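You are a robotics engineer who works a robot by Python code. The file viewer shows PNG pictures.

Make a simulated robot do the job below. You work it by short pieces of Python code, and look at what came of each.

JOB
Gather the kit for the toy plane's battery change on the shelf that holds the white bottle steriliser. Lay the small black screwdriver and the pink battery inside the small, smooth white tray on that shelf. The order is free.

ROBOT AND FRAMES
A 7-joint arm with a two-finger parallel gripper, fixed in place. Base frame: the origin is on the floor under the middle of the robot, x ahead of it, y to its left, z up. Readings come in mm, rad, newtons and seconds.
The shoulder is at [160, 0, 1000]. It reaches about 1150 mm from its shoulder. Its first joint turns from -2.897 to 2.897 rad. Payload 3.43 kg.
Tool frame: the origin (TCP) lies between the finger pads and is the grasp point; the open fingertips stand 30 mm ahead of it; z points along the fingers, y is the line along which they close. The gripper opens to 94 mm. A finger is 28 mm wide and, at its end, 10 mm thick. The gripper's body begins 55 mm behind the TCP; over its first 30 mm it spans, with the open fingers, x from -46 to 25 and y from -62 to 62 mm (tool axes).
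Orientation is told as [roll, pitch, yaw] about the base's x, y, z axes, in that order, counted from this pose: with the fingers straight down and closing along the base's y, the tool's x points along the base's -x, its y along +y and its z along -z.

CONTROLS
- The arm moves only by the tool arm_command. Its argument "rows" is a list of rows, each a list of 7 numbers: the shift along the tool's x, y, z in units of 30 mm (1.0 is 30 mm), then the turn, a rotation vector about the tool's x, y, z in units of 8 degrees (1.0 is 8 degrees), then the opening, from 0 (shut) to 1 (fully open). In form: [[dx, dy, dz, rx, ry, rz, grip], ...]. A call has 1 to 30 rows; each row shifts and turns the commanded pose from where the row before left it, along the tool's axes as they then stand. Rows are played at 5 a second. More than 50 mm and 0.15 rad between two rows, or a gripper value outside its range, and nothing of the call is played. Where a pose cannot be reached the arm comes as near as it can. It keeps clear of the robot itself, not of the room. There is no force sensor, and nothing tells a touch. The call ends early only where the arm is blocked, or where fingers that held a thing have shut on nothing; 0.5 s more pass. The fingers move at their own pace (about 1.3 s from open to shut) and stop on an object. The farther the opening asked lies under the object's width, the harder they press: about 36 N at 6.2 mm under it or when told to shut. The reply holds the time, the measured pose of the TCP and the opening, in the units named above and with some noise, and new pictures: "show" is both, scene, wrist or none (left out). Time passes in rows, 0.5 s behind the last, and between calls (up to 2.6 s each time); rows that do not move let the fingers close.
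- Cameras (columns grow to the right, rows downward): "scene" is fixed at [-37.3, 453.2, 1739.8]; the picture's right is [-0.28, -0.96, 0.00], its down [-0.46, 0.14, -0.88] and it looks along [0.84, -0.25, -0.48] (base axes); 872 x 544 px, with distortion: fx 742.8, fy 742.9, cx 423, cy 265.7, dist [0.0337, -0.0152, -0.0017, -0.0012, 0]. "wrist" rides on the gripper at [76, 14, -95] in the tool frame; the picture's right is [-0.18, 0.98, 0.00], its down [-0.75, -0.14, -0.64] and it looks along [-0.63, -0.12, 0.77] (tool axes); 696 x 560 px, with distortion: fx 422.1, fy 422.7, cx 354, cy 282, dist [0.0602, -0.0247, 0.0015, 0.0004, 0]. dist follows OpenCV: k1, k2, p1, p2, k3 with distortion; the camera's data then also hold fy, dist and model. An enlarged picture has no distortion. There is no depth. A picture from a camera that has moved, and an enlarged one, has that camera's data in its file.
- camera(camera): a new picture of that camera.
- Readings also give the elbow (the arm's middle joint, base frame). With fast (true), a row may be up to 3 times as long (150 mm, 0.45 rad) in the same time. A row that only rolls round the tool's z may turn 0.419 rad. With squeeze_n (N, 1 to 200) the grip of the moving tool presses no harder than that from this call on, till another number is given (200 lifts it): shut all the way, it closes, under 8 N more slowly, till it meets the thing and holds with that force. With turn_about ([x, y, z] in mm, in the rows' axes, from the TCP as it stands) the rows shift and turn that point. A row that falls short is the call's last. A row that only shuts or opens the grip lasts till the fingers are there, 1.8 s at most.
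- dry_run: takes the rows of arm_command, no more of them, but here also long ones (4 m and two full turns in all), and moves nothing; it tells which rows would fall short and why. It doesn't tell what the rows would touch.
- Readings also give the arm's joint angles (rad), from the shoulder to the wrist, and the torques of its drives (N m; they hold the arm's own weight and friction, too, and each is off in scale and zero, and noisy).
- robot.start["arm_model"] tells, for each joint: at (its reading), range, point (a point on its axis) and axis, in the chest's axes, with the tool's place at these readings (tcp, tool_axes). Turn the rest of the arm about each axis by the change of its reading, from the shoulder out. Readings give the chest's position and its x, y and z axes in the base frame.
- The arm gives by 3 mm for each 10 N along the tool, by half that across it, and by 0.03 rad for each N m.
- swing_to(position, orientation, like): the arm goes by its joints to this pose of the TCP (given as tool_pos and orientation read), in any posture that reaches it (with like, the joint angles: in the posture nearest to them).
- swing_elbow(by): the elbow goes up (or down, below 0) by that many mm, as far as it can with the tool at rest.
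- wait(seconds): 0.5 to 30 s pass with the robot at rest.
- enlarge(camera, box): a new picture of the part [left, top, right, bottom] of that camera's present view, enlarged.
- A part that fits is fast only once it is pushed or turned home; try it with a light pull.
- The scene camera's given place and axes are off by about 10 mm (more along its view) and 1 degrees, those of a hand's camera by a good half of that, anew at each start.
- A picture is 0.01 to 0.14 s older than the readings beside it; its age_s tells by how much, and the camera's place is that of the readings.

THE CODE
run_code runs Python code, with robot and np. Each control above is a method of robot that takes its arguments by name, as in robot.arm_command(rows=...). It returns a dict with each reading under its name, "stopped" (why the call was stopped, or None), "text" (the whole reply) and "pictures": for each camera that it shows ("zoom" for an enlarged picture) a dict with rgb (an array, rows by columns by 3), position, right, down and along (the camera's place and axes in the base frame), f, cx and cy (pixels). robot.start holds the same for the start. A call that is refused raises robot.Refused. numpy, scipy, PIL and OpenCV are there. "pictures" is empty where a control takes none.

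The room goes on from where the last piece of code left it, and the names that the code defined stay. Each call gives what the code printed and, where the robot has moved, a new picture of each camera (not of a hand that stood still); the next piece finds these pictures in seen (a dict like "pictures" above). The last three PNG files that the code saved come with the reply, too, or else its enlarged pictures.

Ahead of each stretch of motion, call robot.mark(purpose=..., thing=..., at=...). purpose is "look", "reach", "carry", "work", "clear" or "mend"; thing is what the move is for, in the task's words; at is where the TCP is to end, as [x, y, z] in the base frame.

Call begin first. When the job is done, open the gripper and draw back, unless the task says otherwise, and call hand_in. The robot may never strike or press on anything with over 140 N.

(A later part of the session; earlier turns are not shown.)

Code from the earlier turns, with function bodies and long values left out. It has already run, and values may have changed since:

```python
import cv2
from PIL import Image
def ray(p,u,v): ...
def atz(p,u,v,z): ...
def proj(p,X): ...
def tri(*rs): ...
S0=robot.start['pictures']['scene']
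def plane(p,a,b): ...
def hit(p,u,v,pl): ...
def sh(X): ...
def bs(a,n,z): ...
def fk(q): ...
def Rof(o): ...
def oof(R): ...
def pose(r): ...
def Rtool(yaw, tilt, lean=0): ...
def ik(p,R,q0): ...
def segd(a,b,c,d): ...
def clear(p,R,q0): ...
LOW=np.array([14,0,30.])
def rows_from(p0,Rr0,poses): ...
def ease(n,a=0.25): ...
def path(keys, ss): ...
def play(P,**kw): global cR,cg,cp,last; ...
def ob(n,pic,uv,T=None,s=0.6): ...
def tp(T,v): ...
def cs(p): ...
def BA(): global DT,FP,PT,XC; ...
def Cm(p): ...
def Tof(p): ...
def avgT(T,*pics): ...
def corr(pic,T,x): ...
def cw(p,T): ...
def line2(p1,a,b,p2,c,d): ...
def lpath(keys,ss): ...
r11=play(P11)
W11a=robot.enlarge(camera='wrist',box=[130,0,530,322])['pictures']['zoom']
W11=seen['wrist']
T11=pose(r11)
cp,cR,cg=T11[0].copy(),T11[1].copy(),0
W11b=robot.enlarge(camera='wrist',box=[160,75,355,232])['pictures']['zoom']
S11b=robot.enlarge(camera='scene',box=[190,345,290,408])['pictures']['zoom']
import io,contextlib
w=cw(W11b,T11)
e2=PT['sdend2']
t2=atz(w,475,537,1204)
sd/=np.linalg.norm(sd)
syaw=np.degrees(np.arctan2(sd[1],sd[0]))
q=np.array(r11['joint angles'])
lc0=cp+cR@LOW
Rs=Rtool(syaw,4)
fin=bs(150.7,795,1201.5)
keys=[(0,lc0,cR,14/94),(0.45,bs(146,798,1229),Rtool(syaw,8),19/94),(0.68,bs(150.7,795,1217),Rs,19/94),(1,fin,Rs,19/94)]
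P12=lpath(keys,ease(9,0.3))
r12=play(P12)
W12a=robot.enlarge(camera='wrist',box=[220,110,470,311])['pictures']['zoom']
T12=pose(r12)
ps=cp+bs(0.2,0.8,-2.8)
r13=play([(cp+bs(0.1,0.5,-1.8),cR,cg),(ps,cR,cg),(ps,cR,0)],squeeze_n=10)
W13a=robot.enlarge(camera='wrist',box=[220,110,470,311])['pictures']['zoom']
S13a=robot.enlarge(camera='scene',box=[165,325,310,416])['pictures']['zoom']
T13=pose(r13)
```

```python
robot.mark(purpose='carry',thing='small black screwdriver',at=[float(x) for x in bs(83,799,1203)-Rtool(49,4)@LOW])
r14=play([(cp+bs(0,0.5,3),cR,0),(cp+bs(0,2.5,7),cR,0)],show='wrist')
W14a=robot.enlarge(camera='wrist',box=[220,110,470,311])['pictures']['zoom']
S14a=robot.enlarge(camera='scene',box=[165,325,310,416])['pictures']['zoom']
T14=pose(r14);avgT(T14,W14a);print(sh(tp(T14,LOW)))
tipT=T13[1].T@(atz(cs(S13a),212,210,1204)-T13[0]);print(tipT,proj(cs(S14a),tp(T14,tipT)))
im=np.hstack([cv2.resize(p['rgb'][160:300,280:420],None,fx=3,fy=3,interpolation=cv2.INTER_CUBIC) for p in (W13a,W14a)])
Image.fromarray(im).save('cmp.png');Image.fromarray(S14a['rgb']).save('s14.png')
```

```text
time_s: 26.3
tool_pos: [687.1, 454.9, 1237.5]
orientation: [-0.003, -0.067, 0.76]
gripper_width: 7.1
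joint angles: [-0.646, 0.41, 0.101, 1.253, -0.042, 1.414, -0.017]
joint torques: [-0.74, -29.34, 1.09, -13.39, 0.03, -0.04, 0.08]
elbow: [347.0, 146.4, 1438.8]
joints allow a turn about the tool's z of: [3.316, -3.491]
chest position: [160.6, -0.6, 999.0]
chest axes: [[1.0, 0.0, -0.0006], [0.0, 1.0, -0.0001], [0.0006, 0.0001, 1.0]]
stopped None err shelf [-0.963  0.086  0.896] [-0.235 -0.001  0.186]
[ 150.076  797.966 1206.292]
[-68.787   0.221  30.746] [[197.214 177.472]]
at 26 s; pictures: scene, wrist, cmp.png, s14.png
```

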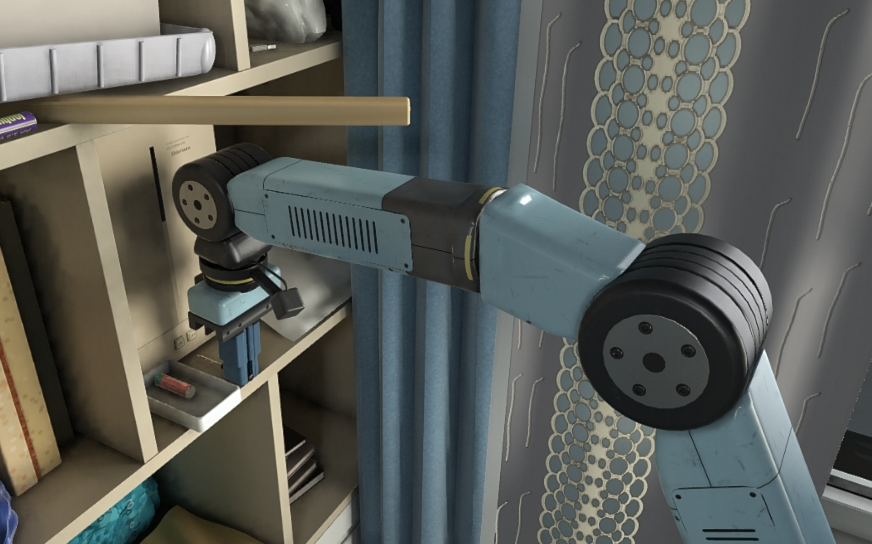

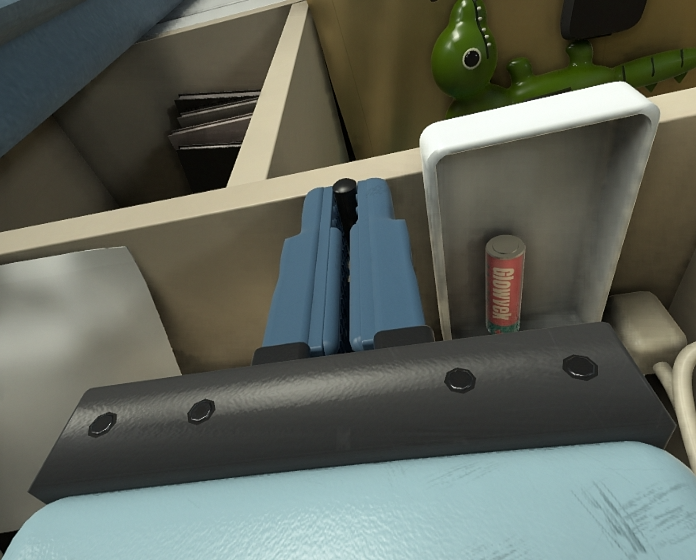

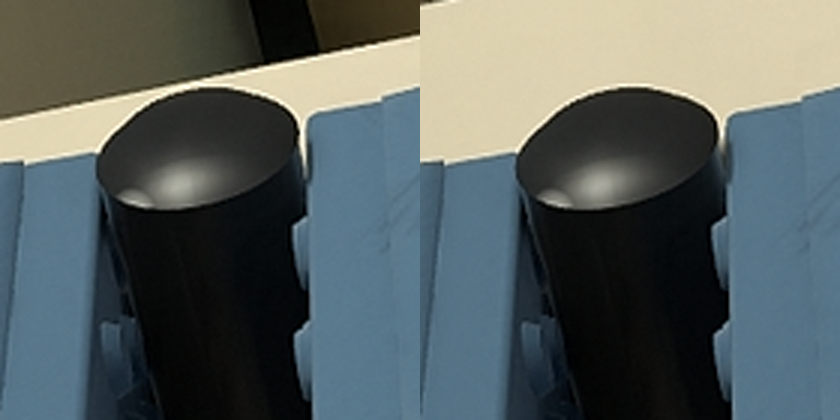

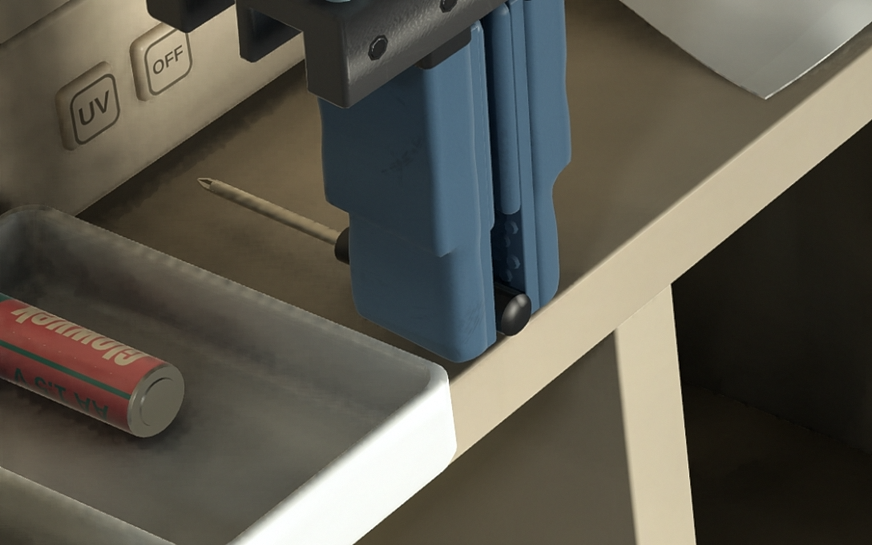

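```python
lc0=cp+cR@LOW
Rq=Rtool(49,3.5)
fin=bs(83.5,799,1203.2)
keys=[(0,lc0,cR,0),(0.17,bs(146,799,1223.5),cR,0),(0.38,bs(120,799,1227),Rtool(45.5,4),0),(0.65,bs(87,799,1224.5),Rq,0),(0.78,bs(83.5,799,1216),Rq,0),(1,fin,Rq,0)]
P15=lpath(keys,ease(14,0.2))
q=np.array(r14['joint angles']);mn=999
for p,R,_ in P15:
    q,d=clear(p,R,q);print(sh(p+R@LOW).round(),d['rod'],d['wrist']);mn=min(mn,d['rod'])
assert mn>68
robot.mark(purpose='carry',thing='small black screwdriver',at=[float(x) for x in fin-Rq@LOW])
r15=play(P15)
W15a=robot.enlarge(camera='wrist',box=[200,90,520,347])['pictures']['zoom']
S15a=robot.enlarge(camera='scene',box=[120,335,280,435])['pictures']['zoom']
T15=pose(r15);avgT(T15,W15a);print(sh(tp(T15,LOW)))
```

```text
[ 151.  798. 1210.] 84 [ 151.  796. 1445.]
[ 149.  799. 1217.] 81 [ 149.  796. 1452.]
[ 146.  799. 1223.] 78 [ 146.  797. 1459.]
[ 138.  799. 1226.] 77 [ 138.  797. 1461.]
[ 126.  799. 1227.] 77 [ 126.  797. 1462.]
[ 115.  799. 1227.] 77 [ 115.  797. 1462.]
[ 103.  799. 1226.] 78 [ 103.  797. 1462.]
[  92.  799. 1226.] 80 [  92.  798. 1461.]
[  86.  799. 1224.] 81 [  86.  799. 1459.]
[  84.  799. 1218.] 85 [  84.  799. 1453.]
[  83.  799. 1213.] 89 [  84.  799. 1448.]
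[  83.  799. 1208.] 92 [  84.  799. 1443.]
[  83.  799. 1205.] 94 [  84.  799. 1440.]
[  83.  799. 1203.] 95 [  84.  799. 1439.]
time_s: 29.3
tool_pos: [640.7, 503.9, 1234.7]
orientation: [0.005, -0.063, 0.854]
gripper_width: 7.1
joint angles: [-0.714, 0.415, 0.143, 1.251, -0.052, 1.417, -0.005]
joint torques: [-0.57, -29.17, 1.4, -13.68, 0.0, -0.09, 0.08]
elbow: [340.0, 160.1, 1438.9]
joints allow a turn about the tool's z of: [3.316, -3.491]
chest position: [160.5, -0.6, 999.0]
chest axes: [[1.0, 0.0, -0.0005], [0.0, 1.0, 0.0], [0.0005, 0.0, 1.0]]
stopped None err shelf [ 0.151 -0.177  0.701] [ 0.27   0.144 -0.052]
[  83.114  799.043 1204.238]
at 29 s; pictures: scene, wrist, 076_zoom.png, 077_zoom.png
```

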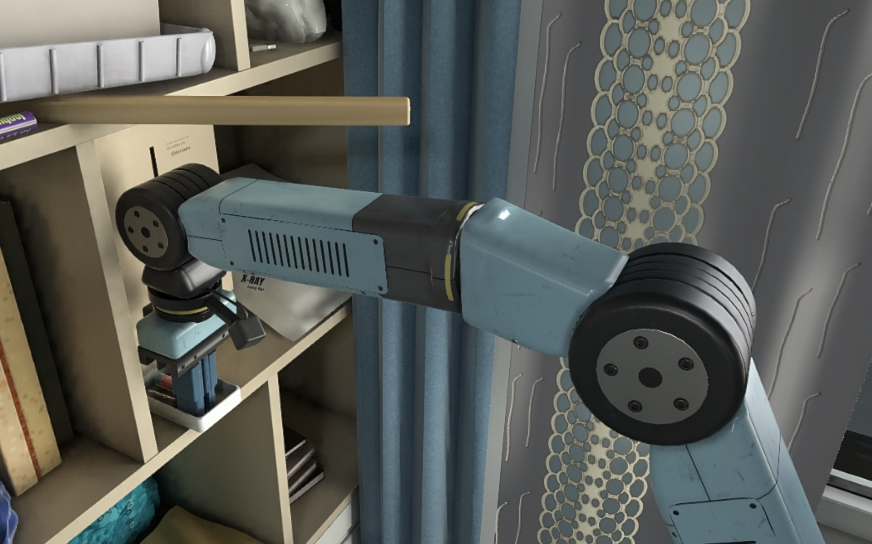

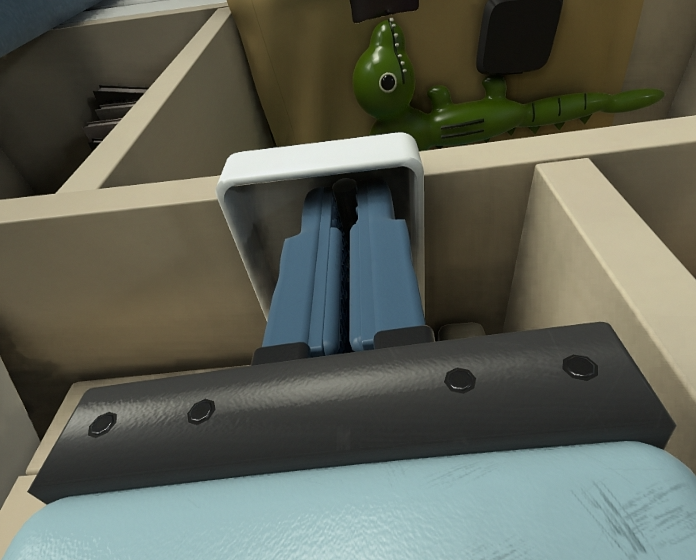

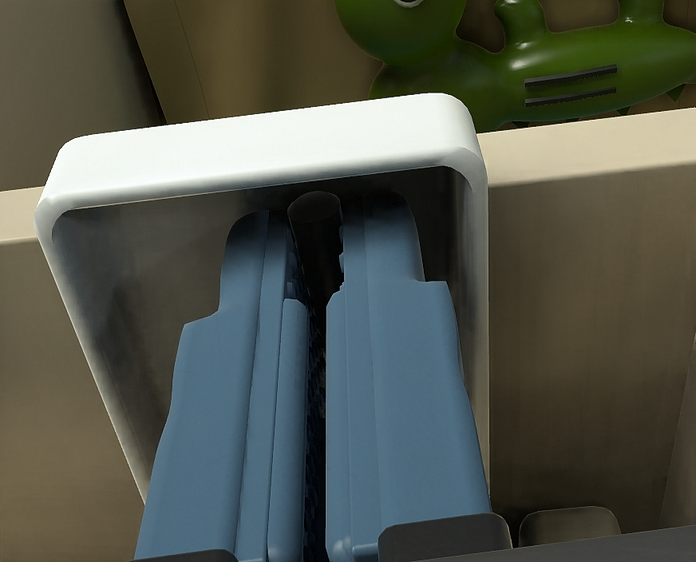

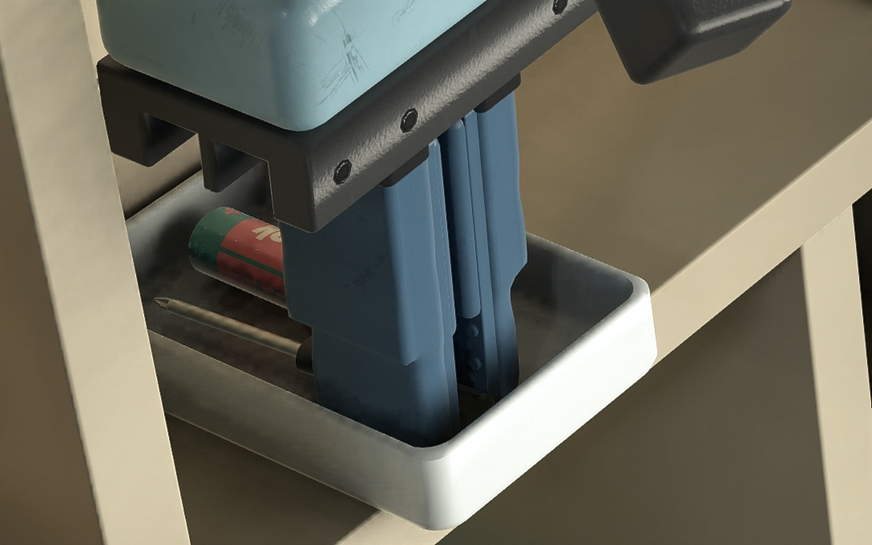

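```python
lc0=cp+cR@LOW+bs(0,0,-0.7);g=13.5/94
end=bs(135,690,1235);Re=Rtool(45,28)
keys=[(0,lc0,cR,g),(0.25,lc0+bs(0.5,0,23),cR,g),(0.42,bs(90,778,1232),Rtool(48,8),20/94),(1,end,Re,1)]
P16=[(lc0-cR@LOW,cR,0),(lc0-cR@LOW,cR,g),(lc0-cR@LOW,cR,g)]+lpath(keys,ease(12,0.2))
q=np.array(r15['joint angles']);mn=999
for p,R,gg in P16:
    q,d=clear(p,R,q);print(sh(p+R@LOW).round(),round(gg*94),d['rod'],d['wrist']);mn=min(mn,d['rod'])
assert mn>68
robot.mark(purpose='clear',thing='small black screwdriver',at=[float(x) for x in end-Re@LOW])
r16=play(P16)
S16a=robot.enlarge(camera='scene',box=[120,335,280,435])['pictures']['zoom']
W16a=robot.enlarge(camera='wrist',box=[300,130,560,339])['pictures']['zoom']
```

```text
[  83.  799. 1202.] 0 95 [  84.  799. 1438.]
[  83.  799. 1202.] 14 95 [  84.  799. 1438.]
[  83.  799. 1202.] 14 95 [  84.  799. 1438.]
[  84.  799. 1207.] 14 92 [  84.  799. 1442.]
[  84.  799. 1215.] 14 87 [  84.  799. 1450.]
[  84.  799. 1223.] 14 82 [  84.  799. 1458.]
[  85.  795. 1228.] 16 77 [  85.  789. 1464.]
[  89.  780. 1232.] 19 73 [  90.  763. 1467.]
[  94.  767. 1233.] 30 72 [  96.  737. 1466.]
[ 100.  754. 1234.] 43 73 [ 102.  710. 1465.]
[ 107.  739. 1234.] 55 76 [ 109.  682. 1463.]
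[ 115.  724. 1235.] 68 80 [ 117.  654. 1459.]
[ 124.  709. 1235.] 80 86 [ 126.  625. 1455.]
[ 131.  696. 1235.] 90 92 [ 133.  603. 1451.]
[ 135.  690. 1235.] 94 95 [ 137.  592. 1449.]
time_s: 33.2
tool_pos: [587.9, 380.7, 1268.9]
orientation: [-0.001, -0.489, 0.79]
gripper_width: 93.5
joint angles: [-0.606, -0.017, 0.108, 1.792, 0.045, 0.876, -0.094]
joint torques: [-0.79, -14.7, 0.85, -14.21, -0.03, -0.5, 0.03]
elbow: [186.8, 22.8, 1498.9]
joints allow a turn about the tool's z of: [2.967, -2.793]
chest position: [160.5, -0.6, 999.1]
chest axes: [[1.0, 0.0, -0.0005], [0.0, 1.0, 0.0], [0.0005, 0.0, 1.0]]
stopped None err shelf [-0.493 -0.921  0.839] [-0.023 -0.048  0.237]
at 33 s; pictures: scene, wrist, 080_zoom.png, 081_zoom.png
```

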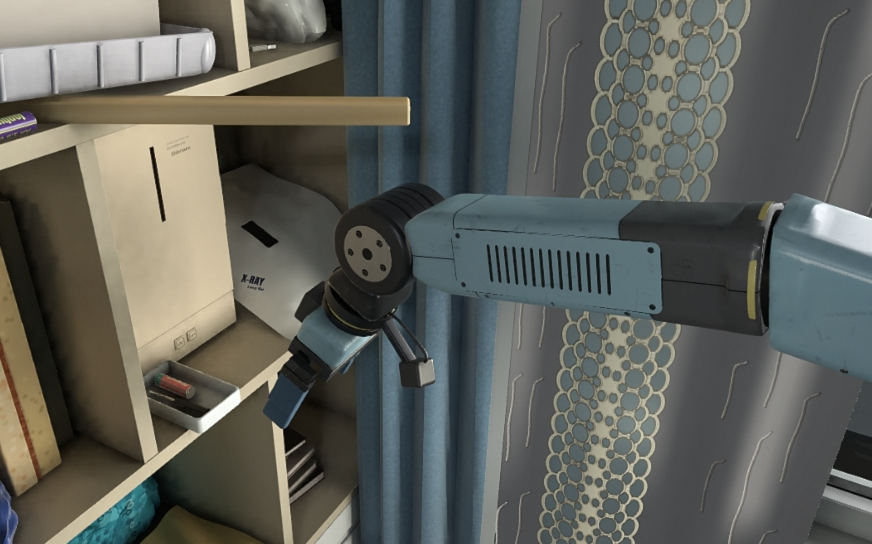

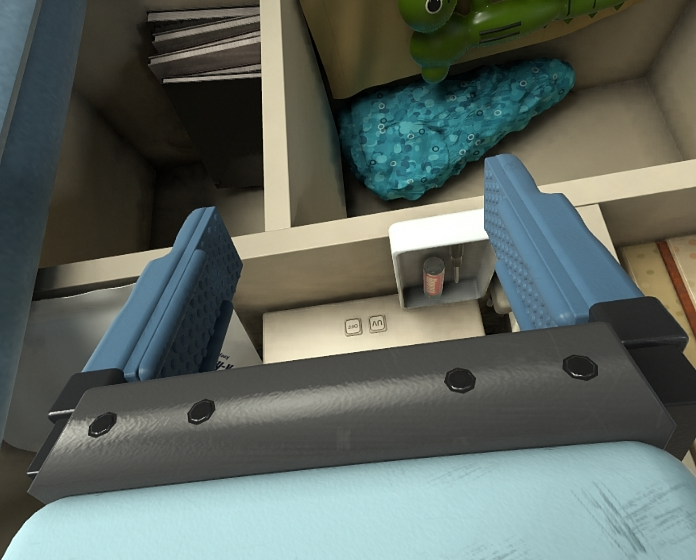

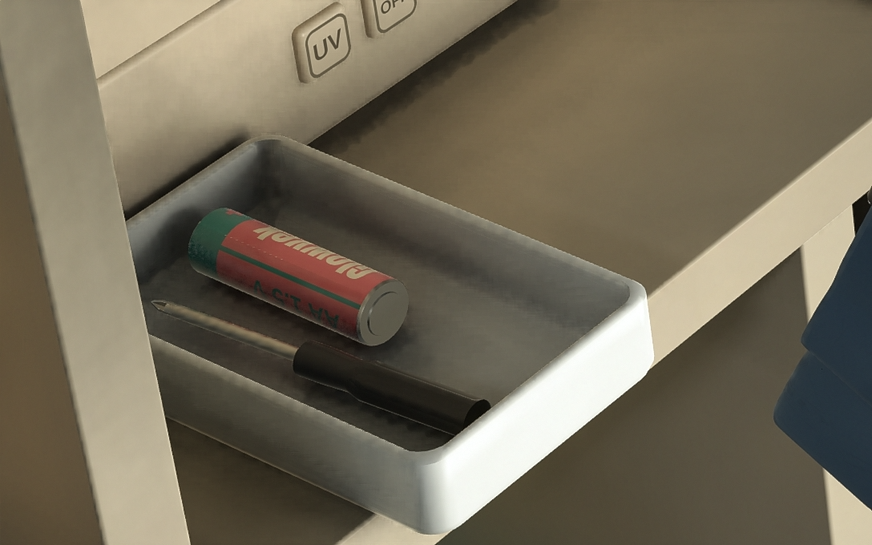

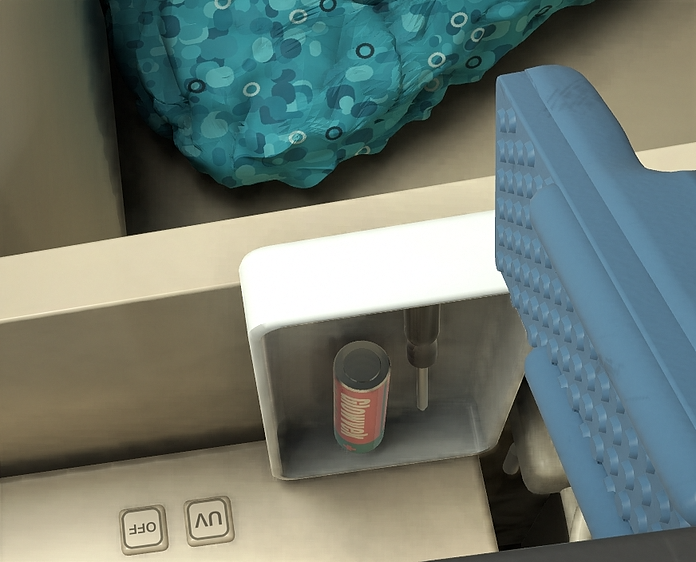

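```python
a=cv2.GaussianBlur(S0['rgb'],(5,5),0).astype(float);b=cv2.GaussianBlur(seen['scene']['rgb'],(5,5),0).astype(float)
b*=np.median(a[:,:130]+1,axis=(0,1))/np.median(b[:,:130]+1,axis=(0,1))
Image.fromarray(np.clip(np.abs(a-b)*4,0,255).astype(np.uint8)).save('diff.png')
print('tray corner shift',sh(atz(cs(S16a),424,451,1219.6)-atz(cs(S15a),428,447,1219.6)))
```

```text
tray corner shift [-1.248 -0.2    0.   ]
at 33 s; pictures: diff.png
```

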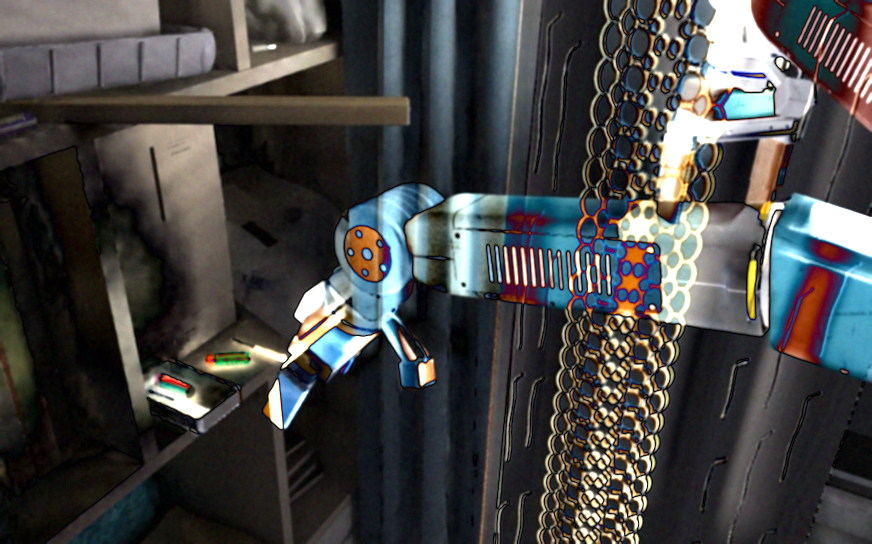

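Request:
hand_in()

```text
Handed in.
```

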